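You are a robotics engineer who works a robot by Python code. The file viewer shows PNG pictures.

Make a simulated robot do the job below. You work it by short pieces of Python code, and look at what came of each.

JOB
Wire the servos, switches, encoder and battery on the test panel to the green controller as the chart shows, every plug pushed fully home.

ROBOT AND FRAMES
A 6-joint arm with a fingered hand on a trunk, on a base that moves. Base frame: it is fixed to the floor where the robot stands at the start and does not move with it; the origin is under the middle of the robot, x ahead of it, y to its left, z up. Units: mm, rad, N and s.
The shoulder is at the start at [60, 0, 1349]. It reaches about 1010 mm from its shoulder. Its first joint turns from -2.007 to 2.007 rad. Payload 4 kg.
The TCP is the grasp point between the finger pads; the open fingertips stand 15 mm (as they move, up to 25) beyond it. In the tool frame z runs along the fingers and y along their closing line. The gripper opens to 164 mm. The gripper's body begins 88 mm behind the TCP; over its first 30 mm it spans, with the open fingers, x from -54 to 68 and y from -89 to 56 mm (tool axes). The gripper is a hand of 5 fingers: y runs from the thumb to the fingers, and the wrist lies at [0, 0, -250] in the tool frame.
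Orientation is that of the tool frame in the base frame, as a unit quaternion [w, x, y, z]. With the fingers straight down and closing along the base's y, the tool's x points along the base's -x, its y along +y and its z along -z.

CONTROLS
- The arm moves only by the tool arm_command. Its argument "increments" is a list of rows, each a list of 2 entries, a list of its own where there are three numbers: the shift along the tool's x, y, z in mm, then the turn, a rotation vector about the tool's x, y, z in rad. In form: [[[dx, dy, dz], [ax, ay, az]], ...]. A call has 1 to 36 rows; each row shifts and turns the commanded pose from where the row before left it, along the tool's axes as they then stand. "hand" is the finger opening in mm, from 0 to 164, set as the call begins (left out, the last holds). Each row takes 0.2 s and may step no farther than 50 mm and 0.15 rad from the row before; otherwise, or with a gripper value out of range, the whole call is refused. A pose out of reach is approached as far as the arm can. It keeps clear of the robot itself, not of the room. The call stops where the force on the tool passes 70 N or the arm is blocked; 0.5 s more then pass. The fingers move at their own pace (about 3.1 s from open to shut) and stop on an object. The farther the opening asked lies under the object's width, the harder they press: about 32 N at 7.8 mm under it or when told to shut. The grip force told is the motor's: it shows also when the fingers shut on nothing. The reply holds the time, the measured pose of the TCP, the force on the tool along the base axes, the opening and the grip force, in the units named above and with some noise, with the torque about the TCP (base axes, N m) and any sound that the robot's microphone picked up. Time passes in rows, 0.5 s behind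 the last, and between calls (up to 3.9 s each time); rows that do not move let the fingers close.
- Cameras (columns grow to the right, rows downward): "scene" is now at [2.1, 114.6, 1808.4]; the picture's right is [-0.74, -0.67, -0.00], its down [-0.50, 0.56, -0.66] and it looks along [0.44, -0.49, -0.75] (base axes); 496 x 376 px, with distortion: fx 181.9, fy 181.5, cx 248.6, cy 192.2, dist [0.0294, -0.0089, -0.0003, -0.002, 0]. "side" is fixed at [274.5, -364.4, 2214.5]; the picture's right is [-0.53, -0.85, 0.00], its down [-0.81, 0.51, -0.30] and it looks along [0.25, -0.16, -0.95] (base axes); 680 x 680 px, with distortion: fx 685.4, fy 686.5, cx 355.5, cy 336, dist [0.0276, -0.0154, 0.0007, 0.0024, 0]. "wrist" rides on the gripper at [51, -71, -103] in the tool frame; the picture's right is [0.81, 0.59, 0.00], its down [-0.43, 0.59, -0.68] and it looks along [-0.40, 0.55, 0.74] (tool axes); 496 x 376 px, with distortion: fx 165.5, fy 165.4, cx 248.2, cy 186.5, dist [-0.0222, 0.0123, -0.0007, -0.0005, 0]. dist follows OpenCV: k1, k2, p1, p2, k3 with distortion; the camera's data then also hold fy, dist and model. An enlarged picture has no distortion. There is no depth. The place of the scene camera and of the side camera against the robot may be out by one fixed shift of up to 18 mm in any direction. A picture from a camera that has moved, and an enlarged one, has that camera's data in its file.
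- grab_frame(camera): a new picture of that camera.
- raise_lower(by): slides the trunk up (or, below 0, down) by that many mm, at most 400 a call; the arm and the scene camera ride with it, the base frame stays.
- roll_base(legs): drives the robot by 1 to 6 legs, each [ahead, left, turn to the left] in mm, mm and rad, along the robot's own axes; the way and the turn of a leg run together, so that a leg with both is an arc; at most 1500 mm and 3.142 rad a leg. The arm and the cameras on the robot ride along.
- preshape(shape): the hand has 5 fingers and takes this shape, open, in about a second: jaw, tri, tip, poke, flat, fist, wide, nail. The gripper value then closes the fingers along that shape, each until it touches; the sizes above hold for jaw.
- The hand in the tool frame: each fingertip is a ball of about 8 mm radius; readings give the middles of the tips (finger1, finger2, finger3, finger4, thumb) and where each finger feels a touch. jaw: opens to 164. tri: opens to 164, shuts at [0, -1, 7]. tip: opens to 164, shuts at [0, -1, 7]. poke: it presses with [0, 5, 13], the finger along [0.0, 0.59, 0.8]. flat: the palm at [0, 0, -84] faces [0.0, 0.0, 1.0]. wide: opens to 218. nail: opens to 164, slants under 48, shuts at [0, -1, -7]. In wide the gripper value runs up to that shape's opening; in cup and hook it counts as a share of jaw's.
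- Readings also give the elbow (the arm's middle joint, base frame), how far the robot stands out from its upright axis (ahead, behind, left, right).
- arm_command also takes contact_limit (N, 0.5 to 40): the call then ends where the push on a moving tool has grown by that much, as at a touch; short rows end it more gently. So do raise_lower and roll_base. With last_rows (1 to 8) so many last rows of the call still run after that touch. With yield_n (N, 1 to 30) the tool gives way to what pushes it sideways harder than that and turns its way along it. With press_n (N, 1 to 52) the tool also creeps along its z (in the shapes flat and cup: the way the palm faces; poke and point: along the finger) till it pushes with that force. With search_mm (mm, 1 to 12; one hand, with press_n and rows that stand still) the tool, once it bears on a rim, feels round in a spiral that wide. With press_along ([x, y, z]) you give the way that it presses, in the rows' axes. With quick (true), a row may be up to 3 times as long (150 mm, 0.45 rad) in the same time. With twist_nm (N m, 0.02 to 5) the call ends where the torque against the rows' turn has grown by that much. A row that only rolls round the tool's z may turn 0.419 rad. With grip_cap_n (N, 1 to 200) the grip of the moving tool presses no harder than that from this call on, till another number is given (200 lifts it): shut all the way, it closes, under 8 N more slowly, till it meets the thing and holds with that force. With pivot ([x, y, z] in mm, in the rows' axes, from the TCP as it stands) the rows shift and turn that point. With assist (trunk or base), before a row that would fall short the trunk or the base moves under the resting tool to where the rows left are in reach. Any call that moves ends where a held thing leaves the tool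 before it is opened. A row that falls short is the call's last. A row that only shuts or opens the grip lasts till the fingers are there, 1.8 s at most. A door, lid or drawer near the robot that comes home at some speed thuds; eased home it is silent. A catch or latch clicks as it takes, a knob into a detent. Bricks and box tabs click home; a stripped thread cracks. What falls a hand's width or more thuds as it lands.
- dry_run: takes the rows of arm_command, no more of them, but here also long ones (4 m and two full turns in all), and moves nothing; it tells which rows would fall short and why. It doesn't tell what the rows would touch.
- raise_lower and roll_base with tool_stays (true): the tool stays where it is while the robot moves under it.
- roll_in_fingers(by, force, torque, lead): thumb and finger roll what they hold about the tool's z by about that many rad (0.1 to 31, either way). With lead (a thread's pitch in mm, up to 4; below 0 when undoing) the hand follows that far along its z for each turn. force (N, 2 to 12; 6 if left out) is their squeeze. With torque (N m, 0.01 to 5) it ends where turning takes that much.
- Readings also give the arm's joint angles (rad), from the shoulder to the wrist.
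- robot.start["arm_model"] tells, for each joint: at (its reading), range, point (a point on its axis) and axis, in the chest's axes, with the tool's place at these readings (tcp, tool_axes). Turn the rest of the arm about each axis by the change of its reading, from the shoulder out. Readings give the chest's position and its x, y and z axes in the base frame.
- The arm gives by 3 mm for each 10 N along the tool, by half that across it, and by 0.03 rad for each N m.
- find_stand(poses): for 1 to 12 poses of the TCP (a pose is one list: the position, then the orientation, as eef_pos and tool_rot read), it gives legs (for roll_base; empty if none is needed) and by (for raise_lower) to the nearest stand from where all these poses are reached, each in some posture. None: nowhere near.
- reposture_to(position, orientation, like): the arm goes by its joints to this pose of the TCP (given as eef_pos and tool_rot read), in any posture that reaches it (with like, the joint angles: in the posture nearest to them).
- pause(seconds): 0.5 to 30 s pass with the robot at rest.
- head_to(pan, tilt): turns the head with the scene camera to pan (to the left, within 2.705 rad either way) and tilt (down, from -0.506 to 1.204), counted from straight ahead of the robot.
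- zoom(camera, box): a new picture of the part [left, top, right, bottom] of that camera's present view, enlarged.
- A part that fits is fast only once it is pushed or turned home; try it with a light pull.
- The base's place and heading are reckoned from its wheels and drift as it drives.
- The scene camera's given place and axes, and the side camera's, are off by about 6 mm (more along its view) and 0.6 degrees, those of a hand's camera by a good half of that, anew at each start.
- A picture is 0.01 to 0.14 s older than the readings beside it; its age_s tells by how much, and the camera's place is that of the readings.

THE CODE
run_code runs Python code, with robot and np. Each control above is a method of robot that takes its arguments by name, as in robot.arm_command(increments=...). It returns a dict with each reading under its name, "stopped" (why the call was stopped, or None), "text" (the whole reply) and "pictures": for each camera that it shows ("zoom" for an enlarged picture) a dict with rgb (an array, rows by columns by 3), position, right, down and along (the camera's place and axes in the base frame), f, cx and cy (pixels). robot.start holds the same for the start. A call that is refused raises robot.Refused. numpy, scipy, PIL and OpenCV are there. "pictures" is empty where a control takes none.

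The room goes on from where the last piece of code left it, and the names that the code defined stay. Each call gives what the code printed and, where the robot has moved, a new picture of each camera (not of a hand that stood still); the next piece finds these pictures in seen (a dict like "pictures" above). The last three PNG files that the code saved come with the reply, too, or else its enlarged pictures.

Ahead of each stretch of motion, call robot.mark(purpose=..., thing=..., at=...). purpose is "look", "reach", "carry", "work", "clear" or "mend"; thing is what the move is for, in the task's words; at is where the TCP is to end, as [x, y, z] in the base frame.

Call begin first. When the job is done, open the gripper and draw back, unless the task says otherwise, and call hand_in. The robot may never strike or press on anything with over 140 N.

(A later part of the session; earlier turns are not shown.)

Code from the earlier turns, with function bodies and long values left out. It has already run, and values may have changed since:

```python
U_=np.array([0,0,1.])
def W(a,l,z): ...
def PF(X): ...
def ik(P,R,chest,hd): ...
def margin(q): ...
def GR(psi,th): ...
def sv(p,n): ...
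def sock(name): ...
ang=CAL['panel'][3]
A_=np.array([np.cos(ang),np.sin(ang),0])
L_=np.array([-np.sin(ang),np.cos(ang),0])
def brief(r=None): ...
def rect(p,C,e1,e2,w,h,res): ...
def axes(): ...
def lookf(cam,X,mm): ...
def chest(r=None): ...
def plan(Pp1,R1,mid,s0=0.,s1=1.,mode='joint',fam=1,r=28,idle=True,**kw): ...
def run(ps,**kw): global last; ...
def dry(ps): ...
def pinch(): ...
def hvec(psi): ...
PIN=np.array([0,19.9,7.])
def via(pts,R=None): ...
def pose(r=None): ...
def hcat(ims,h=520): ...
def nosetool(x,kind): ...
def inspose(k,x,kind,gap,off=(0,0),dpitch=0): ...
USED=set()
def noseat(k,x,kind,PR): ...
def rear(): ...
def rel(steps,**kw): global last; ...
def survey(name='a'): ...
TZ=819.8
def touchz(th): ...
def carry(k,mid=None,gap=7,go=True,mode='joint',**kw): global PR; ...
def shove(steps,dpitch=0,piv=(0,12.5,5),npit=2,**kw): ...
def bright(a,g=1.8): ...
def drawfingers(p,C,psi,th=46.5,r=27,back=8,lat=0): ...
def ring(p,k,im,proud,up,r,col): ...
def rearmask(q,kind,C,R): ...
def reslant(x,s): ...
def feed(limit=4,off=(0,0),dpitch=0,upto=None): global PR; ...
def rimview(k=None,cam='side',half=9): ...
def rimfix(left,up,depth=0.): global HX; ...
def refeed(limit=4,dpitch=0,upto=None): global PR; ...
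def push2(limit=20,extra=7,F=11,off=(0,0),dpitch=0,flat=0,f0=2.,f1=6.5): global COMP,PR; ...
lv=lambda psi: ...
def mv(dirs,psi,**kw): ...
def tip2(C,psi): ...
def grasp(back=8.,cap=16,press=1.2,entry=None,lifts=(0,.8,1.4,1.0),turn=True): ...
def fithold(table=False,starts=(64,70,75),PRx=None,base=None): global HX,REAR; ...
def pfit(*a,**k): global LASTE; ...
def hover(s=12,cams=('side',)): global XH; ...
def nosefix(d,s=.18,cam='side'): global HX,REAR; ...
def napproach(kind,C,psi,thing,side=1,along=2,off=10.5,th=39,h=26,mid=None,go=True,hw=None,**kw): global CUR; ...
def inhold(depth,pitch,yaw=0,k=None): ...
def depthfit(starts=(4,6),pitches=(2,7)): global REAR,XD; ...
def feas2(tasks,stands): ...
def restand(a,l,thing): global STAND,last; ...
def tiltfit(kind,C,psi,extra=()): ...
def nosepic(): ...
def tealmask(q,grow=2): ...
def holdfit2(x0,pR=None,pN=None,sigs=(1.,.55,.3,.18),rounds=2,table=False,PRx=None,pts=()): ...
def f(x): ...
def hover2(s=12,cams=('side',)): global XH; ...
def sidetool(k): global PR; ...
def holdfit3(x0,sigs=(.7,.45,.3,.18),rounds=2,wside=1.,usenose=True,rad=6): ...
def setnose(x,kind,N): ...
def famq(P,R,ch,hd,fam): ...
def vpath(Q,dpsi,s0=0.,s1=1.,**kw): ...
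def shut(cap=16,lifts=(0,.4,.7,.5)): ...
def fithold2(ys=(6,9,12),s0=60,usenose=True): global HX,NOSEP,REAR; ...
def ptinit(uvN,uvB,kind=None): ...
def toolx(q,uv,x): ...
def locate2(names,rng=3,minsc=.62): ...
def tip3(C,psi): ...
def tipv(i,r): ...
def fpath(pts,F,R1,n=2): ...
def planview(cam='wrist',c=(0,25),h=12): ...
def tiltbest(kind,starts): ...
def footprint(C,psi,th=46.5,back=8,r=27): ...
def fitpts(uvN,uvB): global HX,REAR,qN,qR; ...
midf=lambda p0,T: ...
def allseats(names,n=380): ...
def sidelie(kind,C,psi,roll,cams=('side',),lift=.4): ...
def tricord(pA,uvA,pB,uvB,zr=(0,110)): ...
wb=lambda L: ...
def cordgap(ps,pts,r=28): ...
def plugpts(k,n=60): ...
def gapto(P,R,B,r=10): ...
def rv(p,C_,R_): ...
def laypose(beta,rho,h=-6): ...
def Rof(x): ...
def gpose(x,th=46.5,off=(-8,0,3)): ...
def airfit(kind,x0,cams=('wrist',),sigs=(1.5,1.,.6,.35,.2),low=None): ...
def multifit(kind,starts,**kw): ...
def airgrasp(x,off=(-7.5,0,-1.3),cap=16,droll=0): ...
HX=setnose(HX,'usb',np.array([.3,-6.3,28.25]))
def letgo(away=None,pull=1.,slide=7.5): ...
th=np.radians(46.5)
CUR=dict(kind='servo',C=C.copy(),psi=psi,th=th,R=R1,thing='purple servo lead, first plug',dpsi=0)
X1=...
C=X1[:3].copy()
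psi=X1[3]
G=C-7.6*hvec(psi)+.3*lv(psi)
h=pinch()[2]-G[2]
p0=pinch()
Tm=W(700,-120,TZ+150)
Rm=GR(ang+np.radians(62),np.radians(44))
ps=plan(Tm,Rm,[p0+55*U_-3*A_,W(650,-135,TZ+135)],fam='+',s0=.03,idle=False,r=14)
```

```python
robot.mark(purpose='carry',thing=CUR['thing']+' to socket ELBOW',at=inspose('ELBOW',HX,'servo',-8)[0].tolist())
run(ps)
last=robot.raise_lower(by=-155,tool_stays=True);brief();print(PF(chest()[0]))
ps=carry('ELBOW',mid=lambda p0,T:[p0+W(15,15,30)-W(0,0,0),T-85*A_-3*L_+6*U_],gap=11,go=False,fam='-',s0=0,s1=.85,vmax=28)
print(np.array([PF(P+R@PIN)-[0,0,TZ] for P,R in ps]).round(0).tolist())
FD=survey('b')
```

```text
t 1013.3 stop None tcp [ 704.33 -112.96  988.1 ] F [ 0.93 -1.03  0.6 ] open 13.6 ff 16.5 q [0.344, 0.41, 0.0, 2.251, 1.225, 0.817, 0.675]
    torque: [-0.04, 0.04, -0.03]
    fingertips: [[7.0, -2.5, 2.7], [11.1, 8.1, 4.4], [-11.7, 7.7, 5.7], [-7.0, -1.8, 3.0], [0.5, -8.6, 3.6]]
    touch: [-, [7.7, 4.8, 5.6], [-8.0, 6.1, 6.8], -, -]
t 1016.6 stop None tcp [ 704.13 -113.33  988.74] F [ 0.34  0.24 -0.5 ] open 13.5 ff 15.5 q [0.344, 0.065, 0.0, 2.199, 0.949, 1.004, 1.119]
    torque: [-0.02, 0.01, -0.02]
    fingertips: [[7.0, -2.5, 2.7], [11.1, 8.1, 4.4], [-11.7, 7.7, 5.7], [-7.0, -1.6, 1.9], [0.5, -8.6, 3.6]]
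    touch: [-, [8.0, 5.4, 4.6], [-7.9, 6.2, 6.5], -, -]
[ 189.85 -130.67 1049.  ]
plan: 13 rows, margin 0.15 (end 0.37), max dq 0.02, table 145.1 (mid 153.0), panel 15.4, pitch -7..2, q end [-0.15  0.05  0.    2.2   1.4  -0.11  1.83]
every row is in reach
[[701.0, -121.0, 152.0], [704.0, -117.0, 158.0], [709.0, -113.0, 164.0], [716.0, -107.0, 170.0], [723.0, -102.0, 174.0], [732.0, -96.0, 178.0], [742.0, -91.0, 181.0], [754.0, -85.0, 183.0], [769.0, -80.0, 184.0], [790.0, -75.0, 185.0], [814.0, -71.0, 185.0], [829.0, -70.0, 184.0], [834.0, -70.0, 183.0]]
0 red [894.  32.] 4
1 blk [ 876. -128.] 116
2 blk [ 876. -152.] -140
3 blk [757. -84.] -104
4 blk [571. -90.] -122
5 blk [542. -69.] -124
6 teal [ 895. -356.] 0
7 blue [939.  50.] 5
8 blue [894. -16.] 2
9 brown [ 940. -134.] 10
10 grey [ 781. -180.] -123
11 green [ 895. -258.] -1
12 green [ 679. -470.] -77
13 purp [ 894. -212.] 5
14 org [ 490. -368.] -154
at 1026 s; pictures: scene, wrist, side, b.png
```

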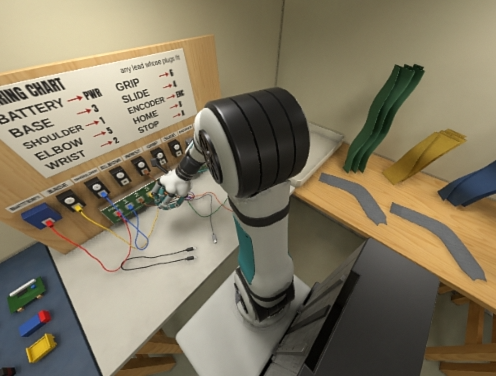

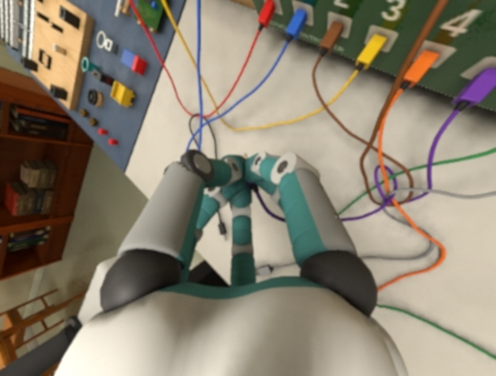

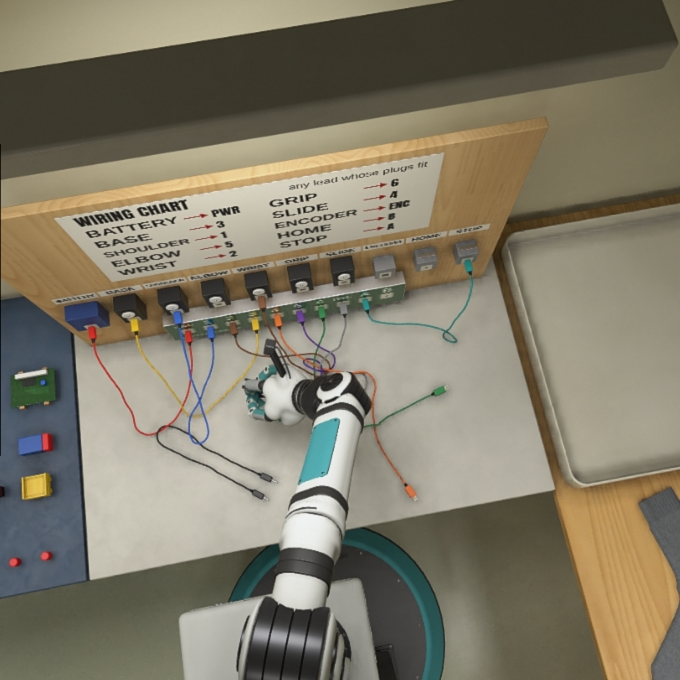

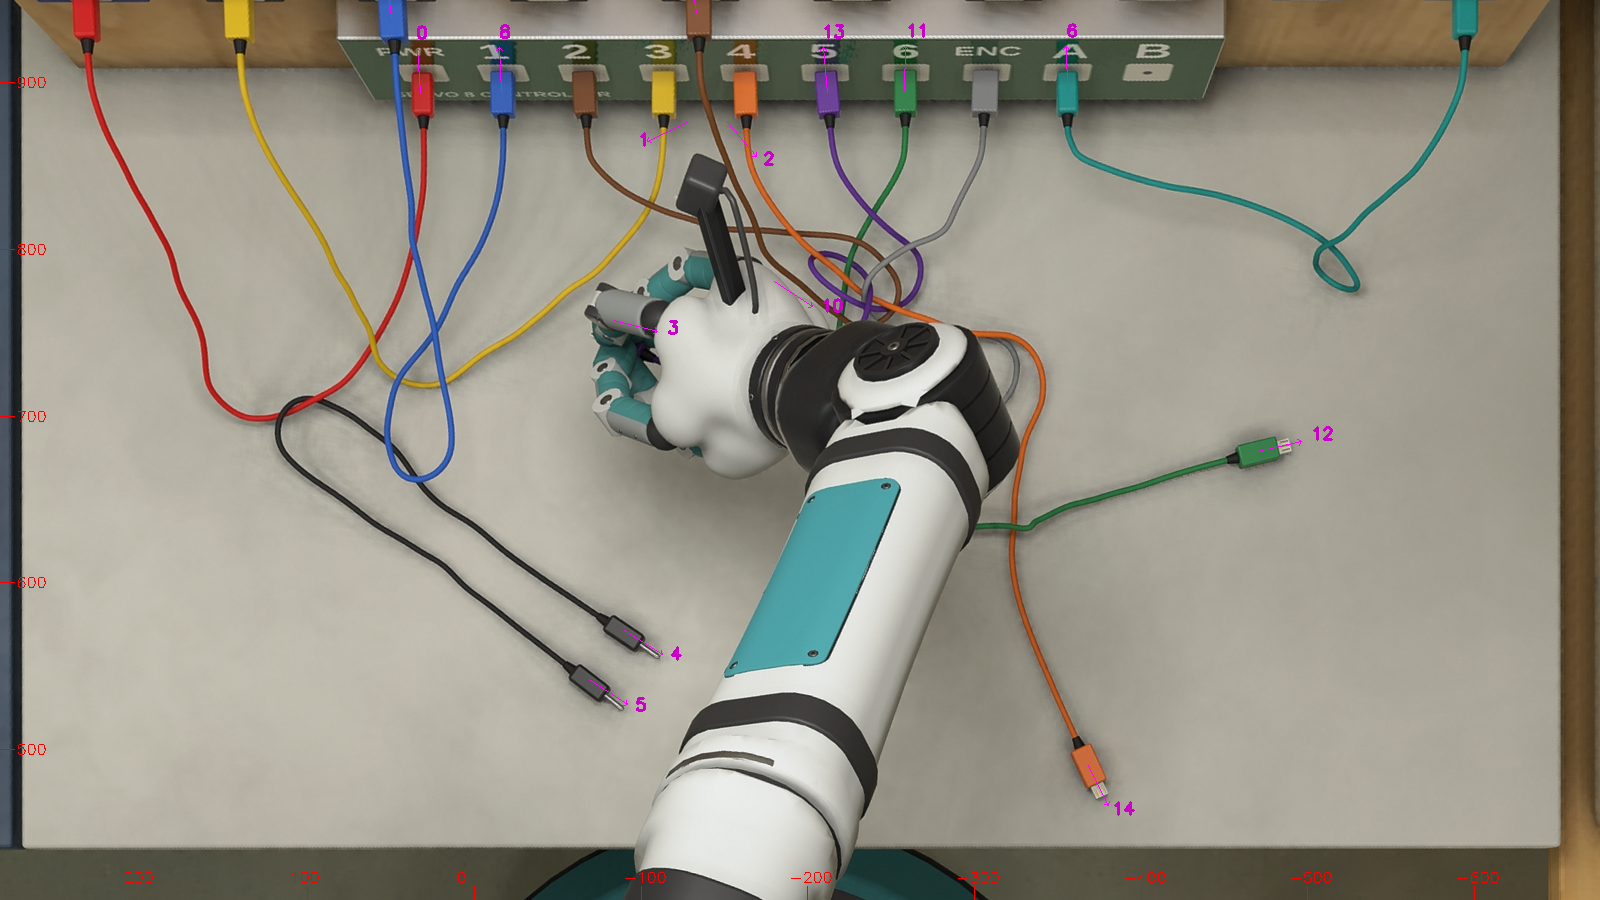

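```python
ps=carry('ELBOW',mid=lambda p0,T:[p0+W(15,15,30)-W(0,0,0),T-85*A_-3*L_+6*U_],gap=11,go=True,fam='-',s0=0,s1=.85,vmax=28)
sv(hcat([rear(),nosepic()],600),'a');FD=survey('b')
```

```text
plan: 13 rows, margin 0.15 (end 0.37), max dq 0.02, table 145.1 (mid 153.0), panel 15.4, pitch -7..2, q end [-0.15  0.05  0.    2.2   1.4  -0.11  1.83]
every row is in reach
t 1031.3 stop None tcp [ 840.77  -69.45 1023.13] F [-0.22 -0.83 -0.8 ] open 13.5 ff 16.3 q [-0.148, 0.054, 0.0, 2.192, 1.414, -0.105, 1.817]
    torque: [0.0, -0.02, -0.01]
    fingertips: [[7.0, -2.5, 2.7], [11.1, 8.1, 4.4], [-11.7, 7.7, 5.7], [-7.0, -1.6, 1.9], [0.5, -8.6, 3.6]]
    touch: [-, [7.2, 4.6, 4.8], [-7.9, 6.0, 6.2], -, -]
located by ['ELBOW'] shift [-0.28  0.44  0.01] turn mrad [0.02 0.   0.06] sd [0.59 0.2  0.82] chi 0.03
nose in, left, up [-11.19   0.86  -0.18] yaw, pitch [ 0.06 -0.06]
0 blk [ 941. -150.] 141
1 blk [ 874. -126.] 139
2 blk [ 793. -234.] 179
3 blk [427. -73.] -1
4 teal [ 895. -356.] 1
5 blue [939.  50.] 5
6 brown [ 940. -134.] 4
7 grey [931. -25.] -8
8 grey [ 807. -213.] 79
9 grey [ 782. -256.] 4
10 green [ 895. -258.] 0
11 green [ 679. -470.] -76
12 purp [ 894. -212.] 5
13 org [ 490. -368.] -154
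at 1044 s; pictures: scene, wrist, side, a.png, b.png
```

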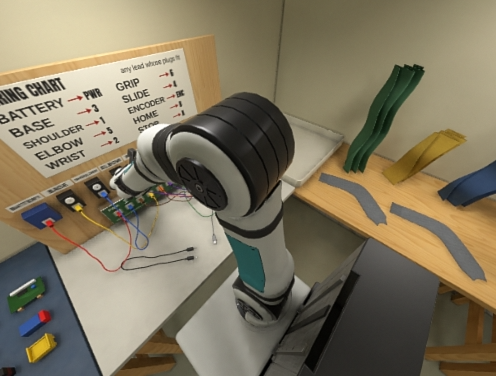

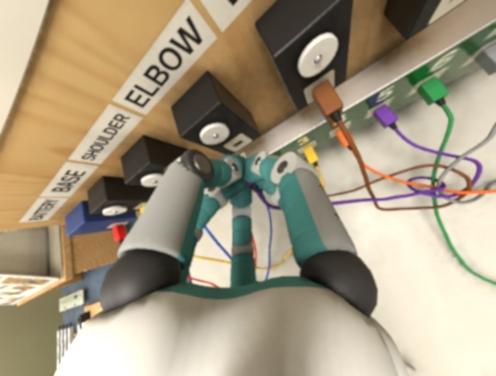

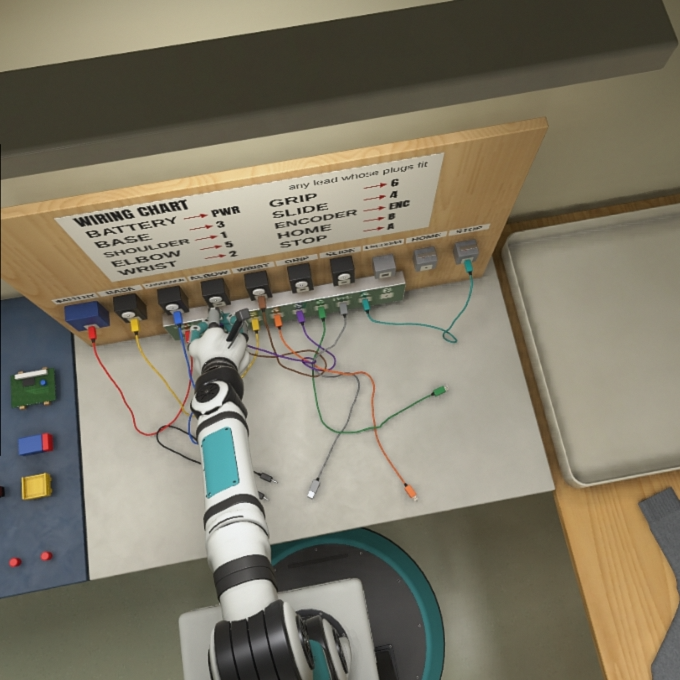

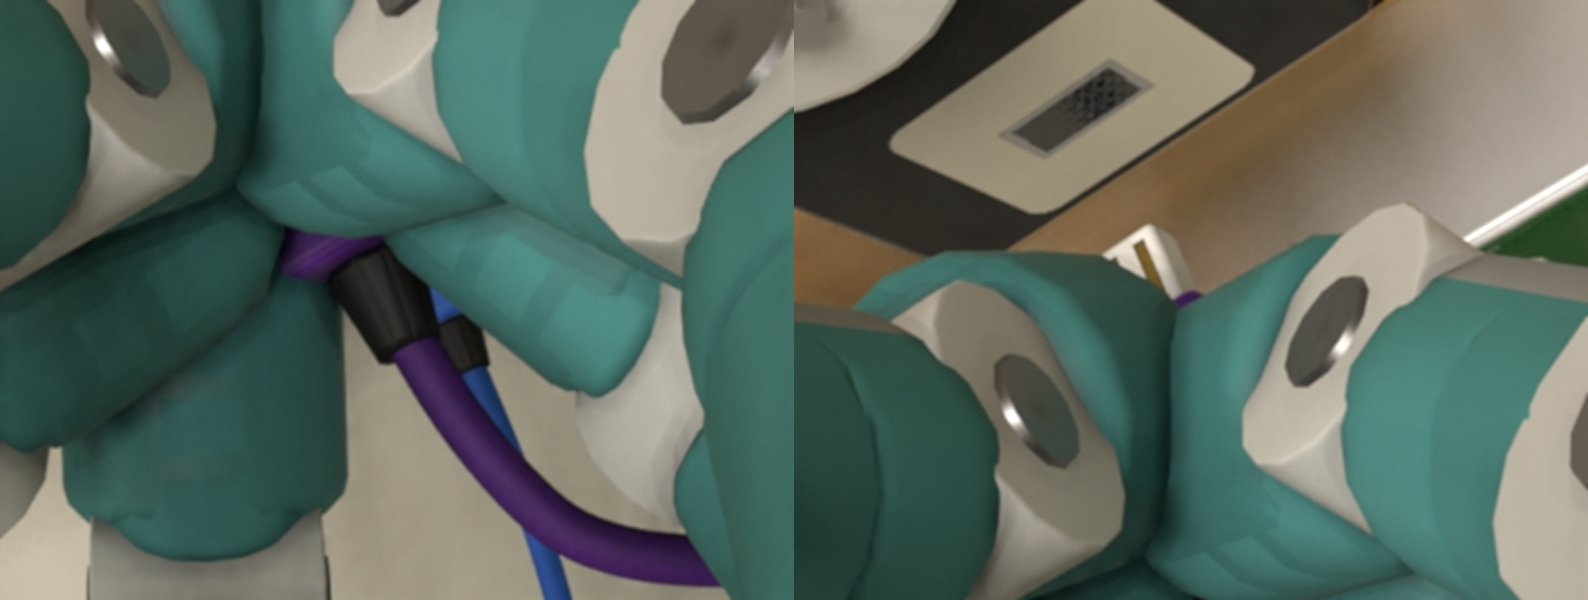

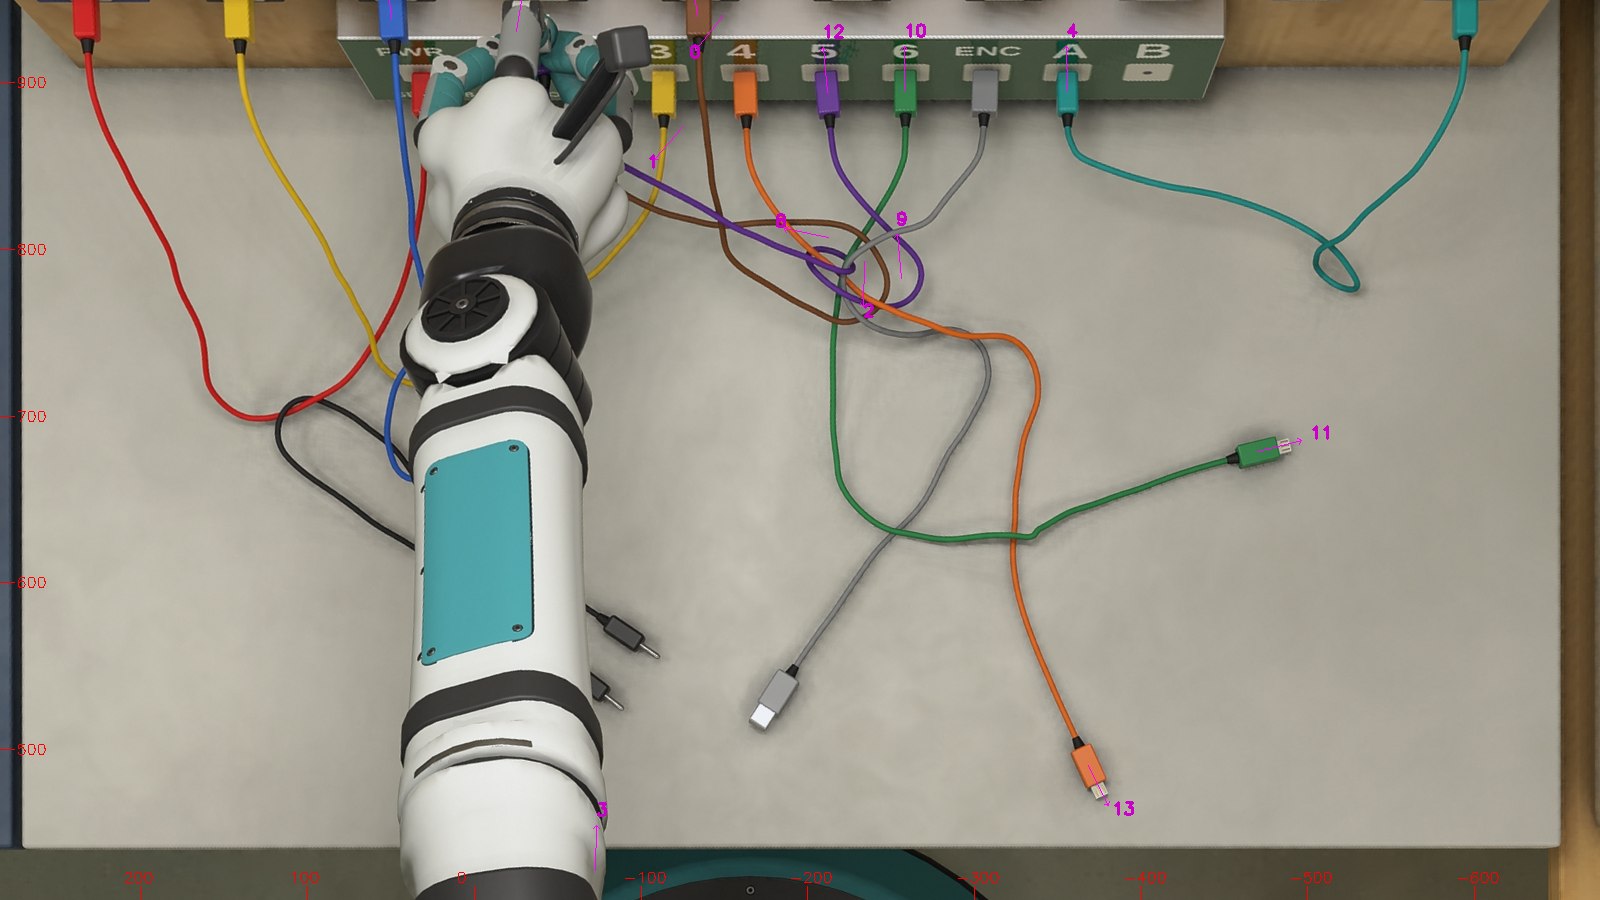

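```python
PR=locate2(['ELBOW','GRIP','B'])
fitpts([356,223.5],[410,353])
noseat('ELBOW',HX,'servo',PR)
N=PR[0]+PR[1]@nosetool(HX,'servo')
sv(hcat([bright(lookf('side',N,12)['rgb'],1.3),bright(lookf('scene',N,30)['rgb'],1.4)],600),'b')
```

```text
located by [('ELBOW', 0.92)] shift [-0.29  0.43 -0.01] turn mrad [0.02 0.01 0.06] sd [0.59 0.2  0.82] res [-0.   0.1 -0. ]
init [ 0.09  4.46 13.87] [-0.07 54.92  1.75] [ 0.14 -0.29 -0.01  0.21 -0.23 -0.04  0.76]
hold [-0.65  5.48 15.86] roll,slant,yaw [ 0.28 53.58  1.88] nose [-1.3  -6.39 31.95] priors [-0.86 -1.2  -1.15] [(2588, 0.305), (1346, 0.093)] low 183.52 sd [0.07 0.09 0.13] [0.93 0.45 0.17]
nose in, left, up [-11.45   1.82  -1.74] yaw, pitch [ 2.44 -1.18]
at 1050 s; pictures: c.png, a.png, b.png
```

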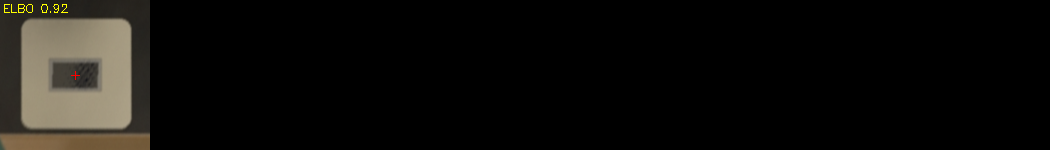

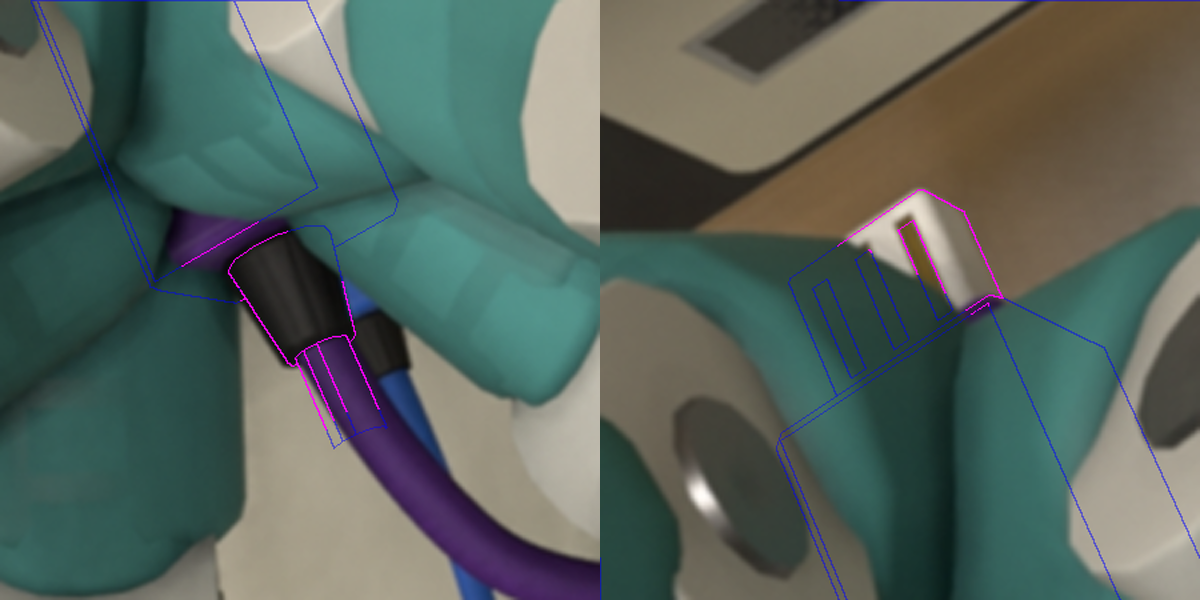

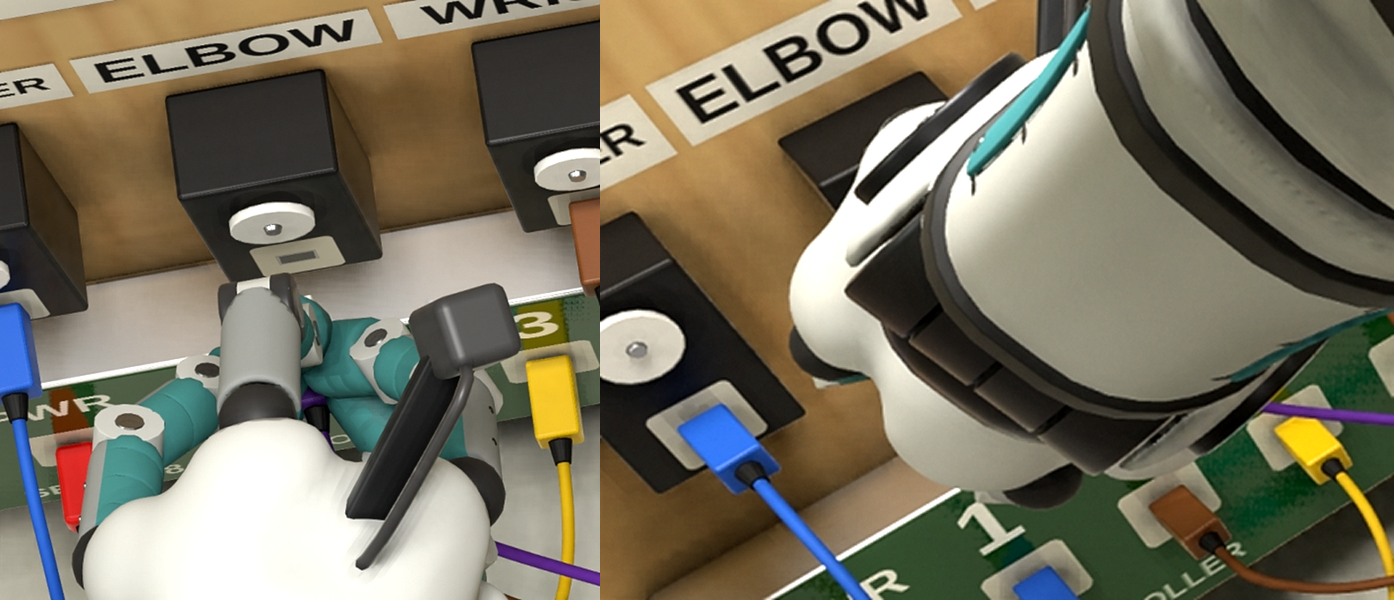

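```python
HX=setnose(HX,'servo',np.array([-1.05,-6.72,31.25]))
d=feed(limit=4,dpitch=np.radians(3),upto=4.5)
sv(hcat([rear(),nosepic()],600),'a')
```

```text
nose in, left, up [-11.8    1.56  -1.05] yaw, pitch [ 2.44 -1.18]
t 1052.8 stop None tcp [ 851.61  -70.12 1022.62] F [-2.92  0.91  0.7 ] open 13.5 ff 16.0 q [-0.171, 0.093, 0.0, 2.197, 0.923, -0.213, 2.346]
    torque: [0.01, -0.01, 0.01]
    fingertips: [[7.0, -2.5, 2.7], [11.1, 8.1, 4.4], [-11.7, 7.7, 5.7], [-7.0, -1.6, 1.9], [0.5, -8.6, 3.6]]
    touch: [-, [7.4, 6.1, 5.4], [-8.1, 5.7, 6.6], -, -]
no sockets seen
nose in, left, up [ 0.33 -0.99  0.69] yaw, pitch [-0.28  3.2 ]
at 1055 s; pictures: scene, wrist, side, a.png
```

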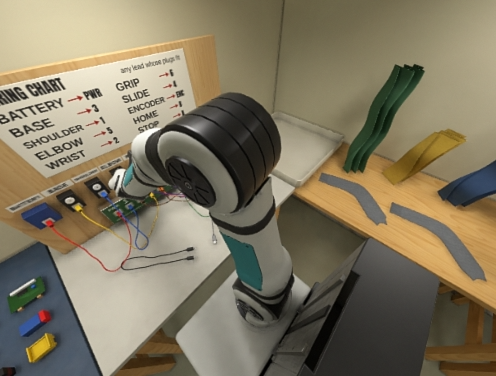

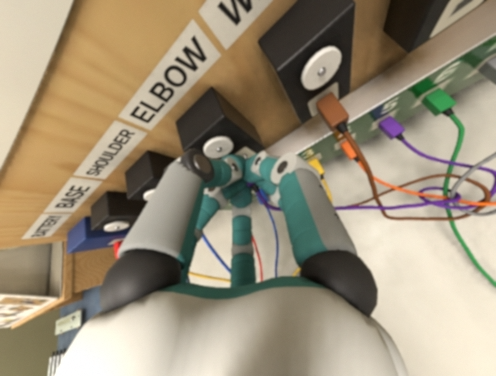

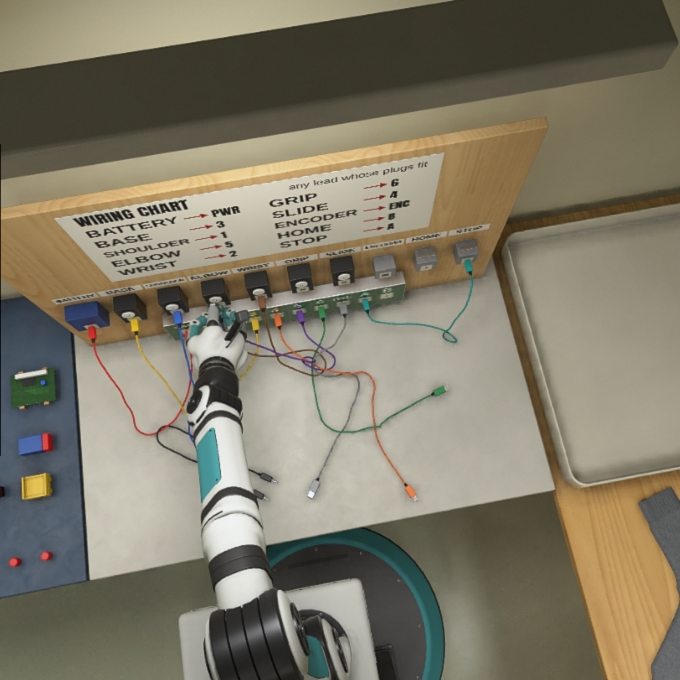

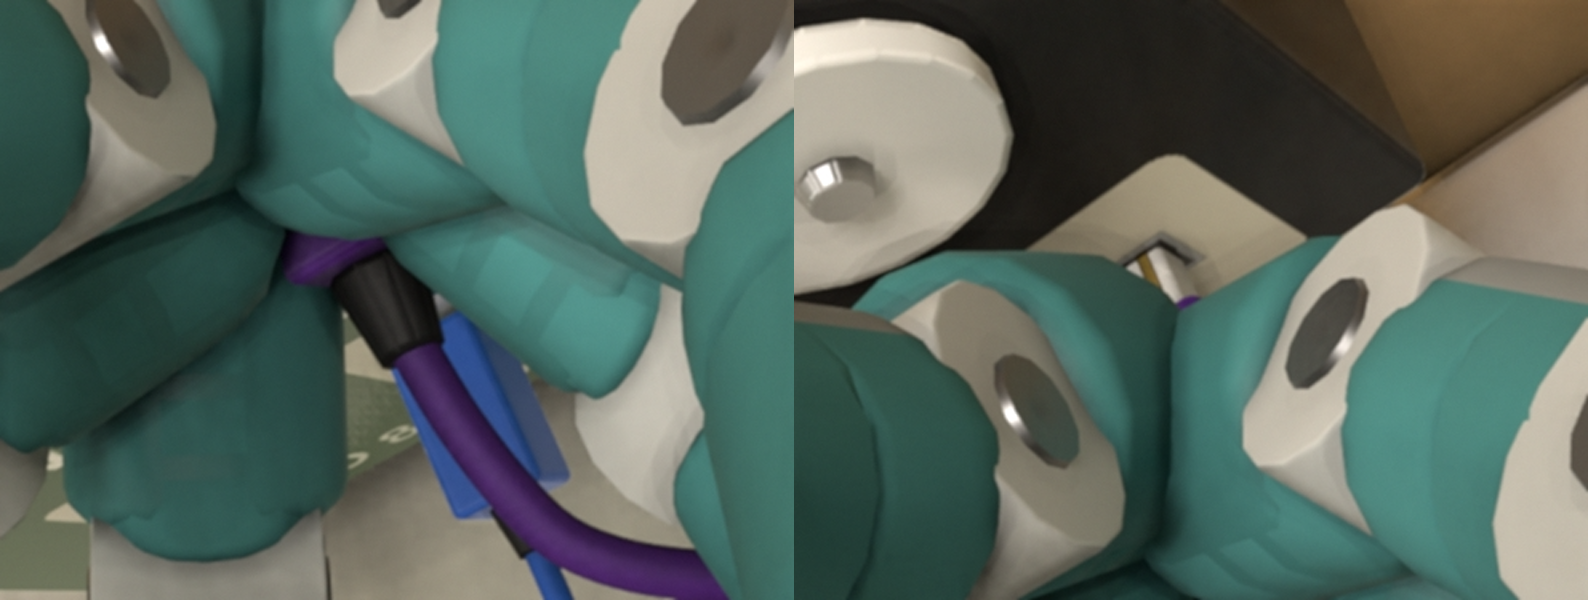

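```python
def setPR(k,depth,left=0,up=0):
    global PR
    P,R=pose();a,l=axes();PR=(sock(k)+depth*a+left*l+up*U_-R@nosetool(HX,CUR['kind']),R);print('PR shift',PF(PR[0]-P))
setPR('ELBOW',2.0,0,0)
d=push2(extra=7,dpitch=np.radians(3),flat=np.radians(4),f0=0,f1=5)
sv(hcat([rear(),nosepic()],600),'a')
```

```text
PR shift [ 1.67  0.99 -0.69]
nose in, left, up [2. 0. 0.] yaw, pitch [-0.28  3.2 ]
t 1058.9 stop None tcp [ 859.9   -69.66 1023.34] F [-14.27  -0.24   2.7 ] open 13.5 ff 16.6 q [-0.168, 0.119, 0.0, 2.203, 0.663, -0.276, 2.597]
    torque: [0.01, 0.13, -0.01]
    fingertips: [[7.0, -2.5, 2.7], [10.6, 7.9, 4.5], [-11.7, 7.7, 5.7], [-7.0, -1.6, 1.9], [0.5, -8.6, 3.6]]
    touch: [-, [7.7, 6.2, 5.4], [-8.8, 5.9, 5.7], -, -]
    heard: snap
no sockets seen
nose in, left, up [ 9.25 -0.36  3.16] yaw, pitch [0.18 6.55]
at 1061 s; pictures: scene, wrist, side, a.png
```

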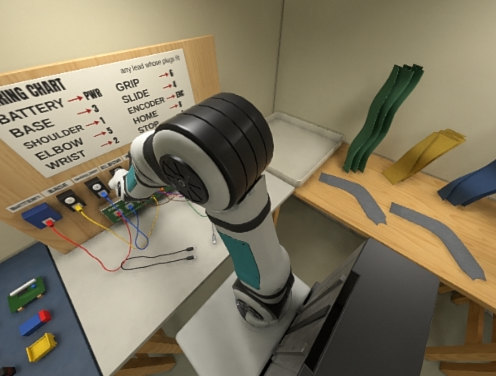

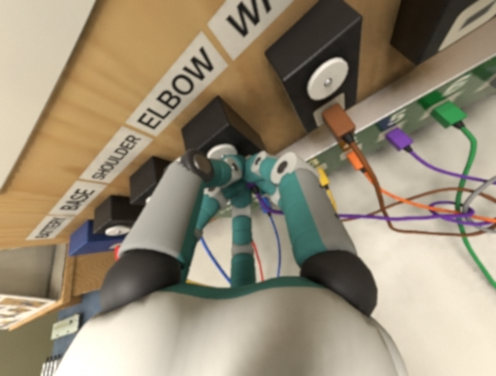

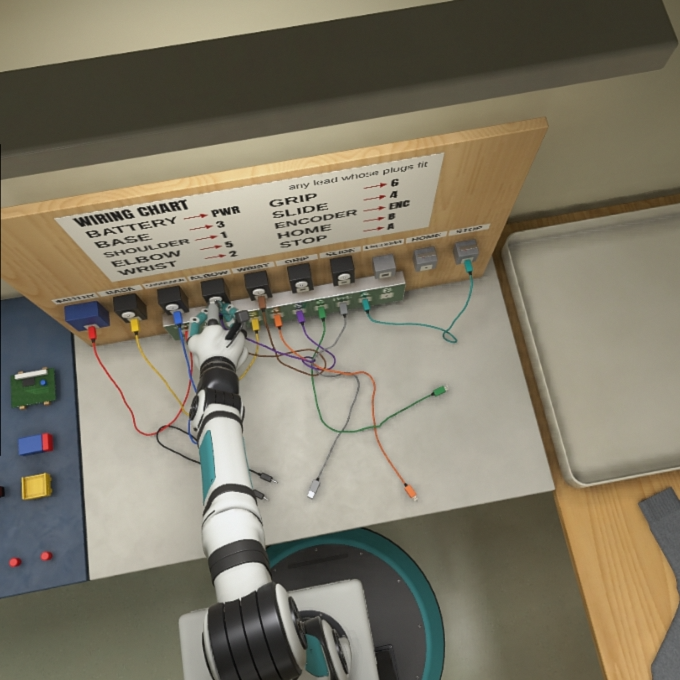

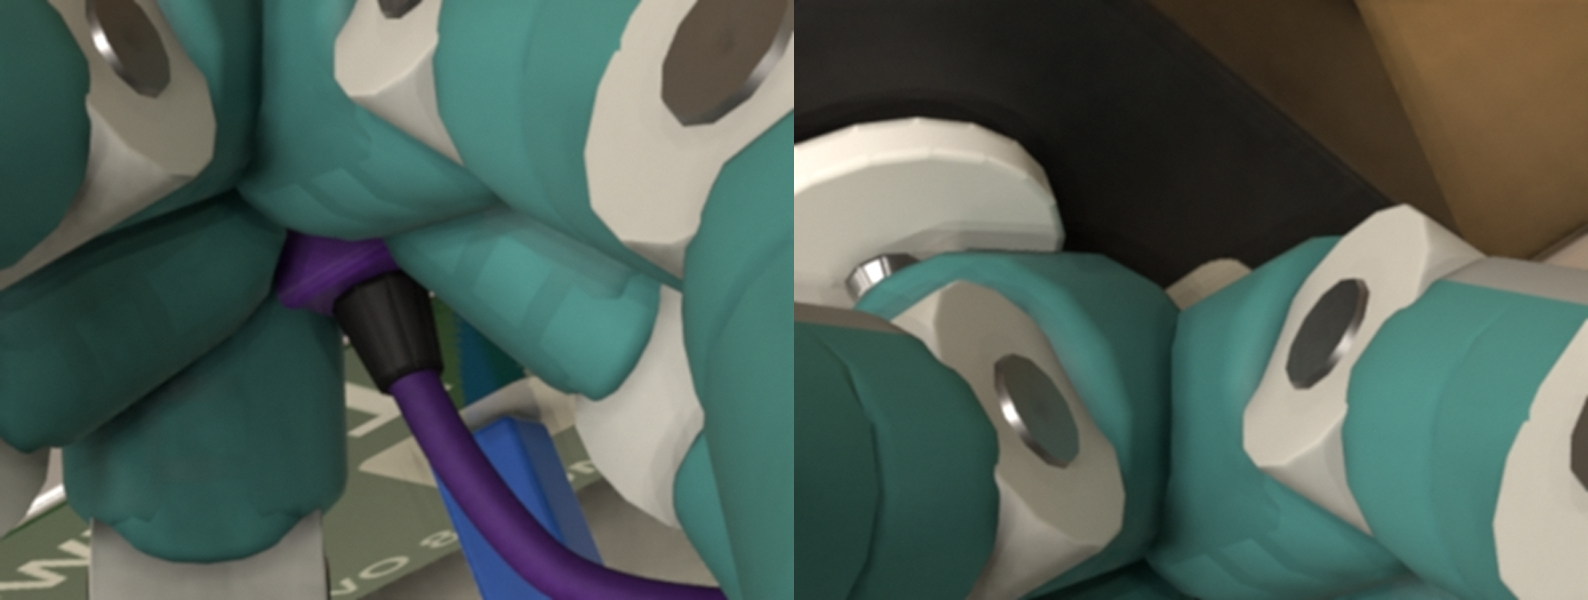

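```python
def slideoff(pull=.8,slide=7.5):
    Fa=abs(PF(np.array(last['ft_force']))[0]);d=.55*Fa+pull;c=-COMP
    rel([(-d*w,c[0]*w,c[1]*w) for w in (.33,.3,.22,.15)])
    robot.mark(purpose='clear',thing=CUR['thing'],at=(pose()[0]-90*A_+80*U_).tolist())
    rel([(0,0,0)]*3,grip_cap_n=1);a0=PF(pose()[0])[0]
    for it in range(3):
        d=slide-(a0-PF(pose()[0])[0])
        if d<1.5: break
        n=int(np.ceil(d/2));rel([(-d/n,0,0)]*n,contact_limit=8)
        if not last['stopped'] or 'held thing' not in last['stopped']: break
    USED.add(CUR['k'])
def jointview(k,kind):
    S=sock(k);p=lookf('wrist',S,14);im,xs,ys=rect(p,S,-axes()[1],-U_,30,30,.04);return bright(im,1.3)
slideoff()
sv(hcat([jointview('ELBOW','servo'),nosepic()],600),'a')
```

```text
t 1063.7 stop None tcp [ 859.32  -69.77 1023.77] F [-1.96 -0.75  1.3 ] open 12.9 ff 16.2 q [-0.171, 0.11, 0.0, 2.215, 0.656, -0.286, 2.606]
    torque: [-0.02, -0.01, 0.03]
    fingertips: [[7.0, -2.5, 2.7], [10.6, 7.9, 4.5], [-11.7, 7.7, 5.7], [-7.0, -1.6, 1.9], [0.3, -9.6, 4.3]]
    touch: [-, [8.2, 4.8, 5.1], [-7.7, 6.4, 5.5], -, -]
t 1065.4 stop None tcp [ 858.74  -69.5  1023.47] F [-2.35  0.27  1.4 ] open 13.6 ff 1.9 q [-0.171, 0.11, 0.0, 2.215, 0.656, -0.286, 2.608]
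    mean force: [-1.27, 0.1, 2.18]
    torque: [-0.02, 0.02, -0.03]
    fingertips: [[9.6, -2.9, 4.5], [13.7, 9.4, 5.8], [-11.4, 10.0, 7.2], [-9.6, -3.0, 3.7], [-0.2, -12.4, 4.8]]
    touch: [-, [8.3, 6.9, 5.4], [-7.7, 7.8, 6.2], -, -]
t 1067.2 stop None tcp [ 851.29  -71.19 1022.16] F [-0.42  0.27  0.9 ] open 13.1 ff 1.1 q [-0.173, 0.093, 0.0, 2.238, 0.649, -0.291, 2.616]
    torque: [-0.01, 0.01, -0.02]
    fingertips: [[12.8, -3.9, 5.9], [10.6, 10.4, 6.6], [-10.9, 11.5, 6.8], [-11.6, -3.8, 5.8], [0.0, -14.0, 5.7]]
    touch: [-, [6.3, 10.5, 13.7], [-6.5, 8.3, 9.7], -, -]
at 1069 s; pictures: scene, wrist, side, a.png
```

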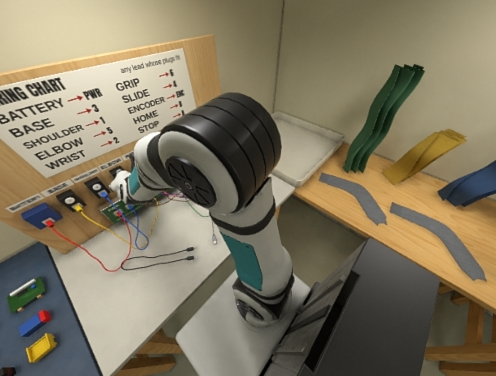

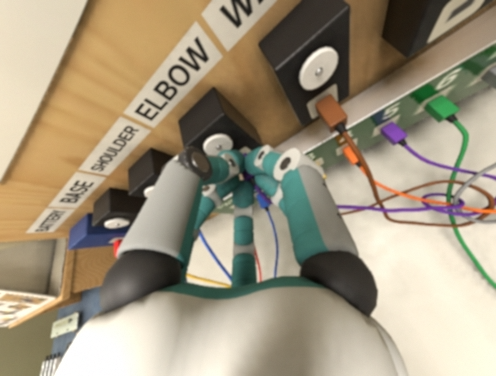

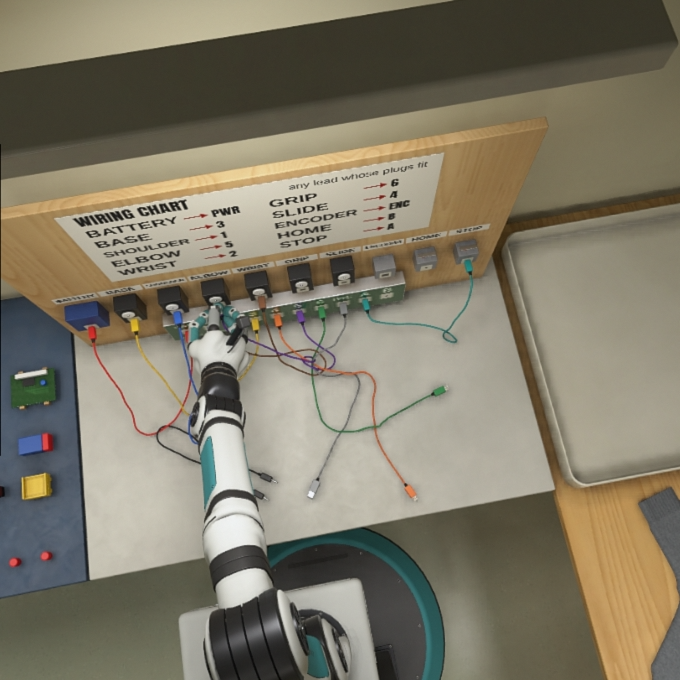

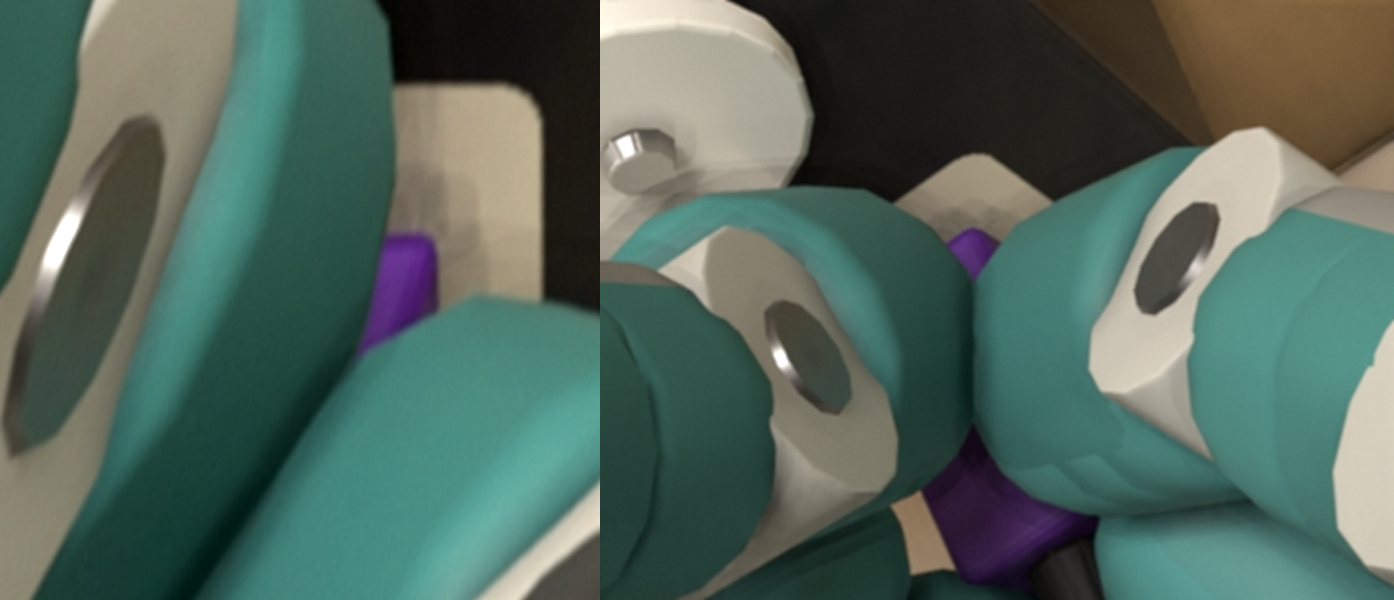

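```python
def repress(lat=0.,dz=-.3,n=5,lim=11):
    robot.mark(purpose='work',thing=CUR['thing']+': press fully home in '+CUR['k'],at=(pose()[0]+2*A_).tolist())
    rel([(0,lat/2,0)]*2,hand=6,grip_cap_n=14)
    shove([(1.4,0,dz)]*n,contact_limit=lim)
repress(lat=1.)
sv(hcat([jointview('ELBOW','servo'),nosepic()],600),'a')
```

```text
t 1070.9 stop None tcp [ 850.69  -69.8  1021.25] F [-1.72 -1.09 -0.8 ] open 12.3 ff 14.1 q [-0.175, 0.093, 0.0, 2.243, 0.641, -0.297, 2.628]
    torque: [-0.03, 0.04, 0.0]
    fingertips: [[7.9, -3.4, 3.9], [11.3, 8.9, 6.0], [-11.3, 9.5, 5.6], [-7.6, -1.7, 3.1], [0.3, -9.4, 3.7]]
    touch: [-, [8.0, 6.9, 11.3], [-6.7, 5.9, 10.3], -, -]
t 1072.8 stop stopped in row 5: the force on the tool changed by as much as was asked; the commanded pose now lies on the row's line, as far along as the tool got tcp [ 851.8   -69.13 1021.92] F [-3.91 -0.97  1.5 ] open 11.7 ff 14.1 q [-0.173, 0.098, 0.0, 2.238, 0.63, -0.298, 2.639]
    torque: [0.0, 0.02, 0.02]
    fingertips: [[8.0, -2.1, 3.7], [11.3, 8.9, 6.0], [-11.3, 9.5, 5.6], [-7.6, -1.7, 3.1], [0.3, -9.4, 3.7]]
    touch: [-, [8.0, 7.5, 10.1], -, -, -]
    stopped in row 5: the force on the tool changed by as much as was asked; the commanded pose now lies on the row's line, as far along as the tool got
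at 1073 s; pictures: scene, wrist, side, a.png
```

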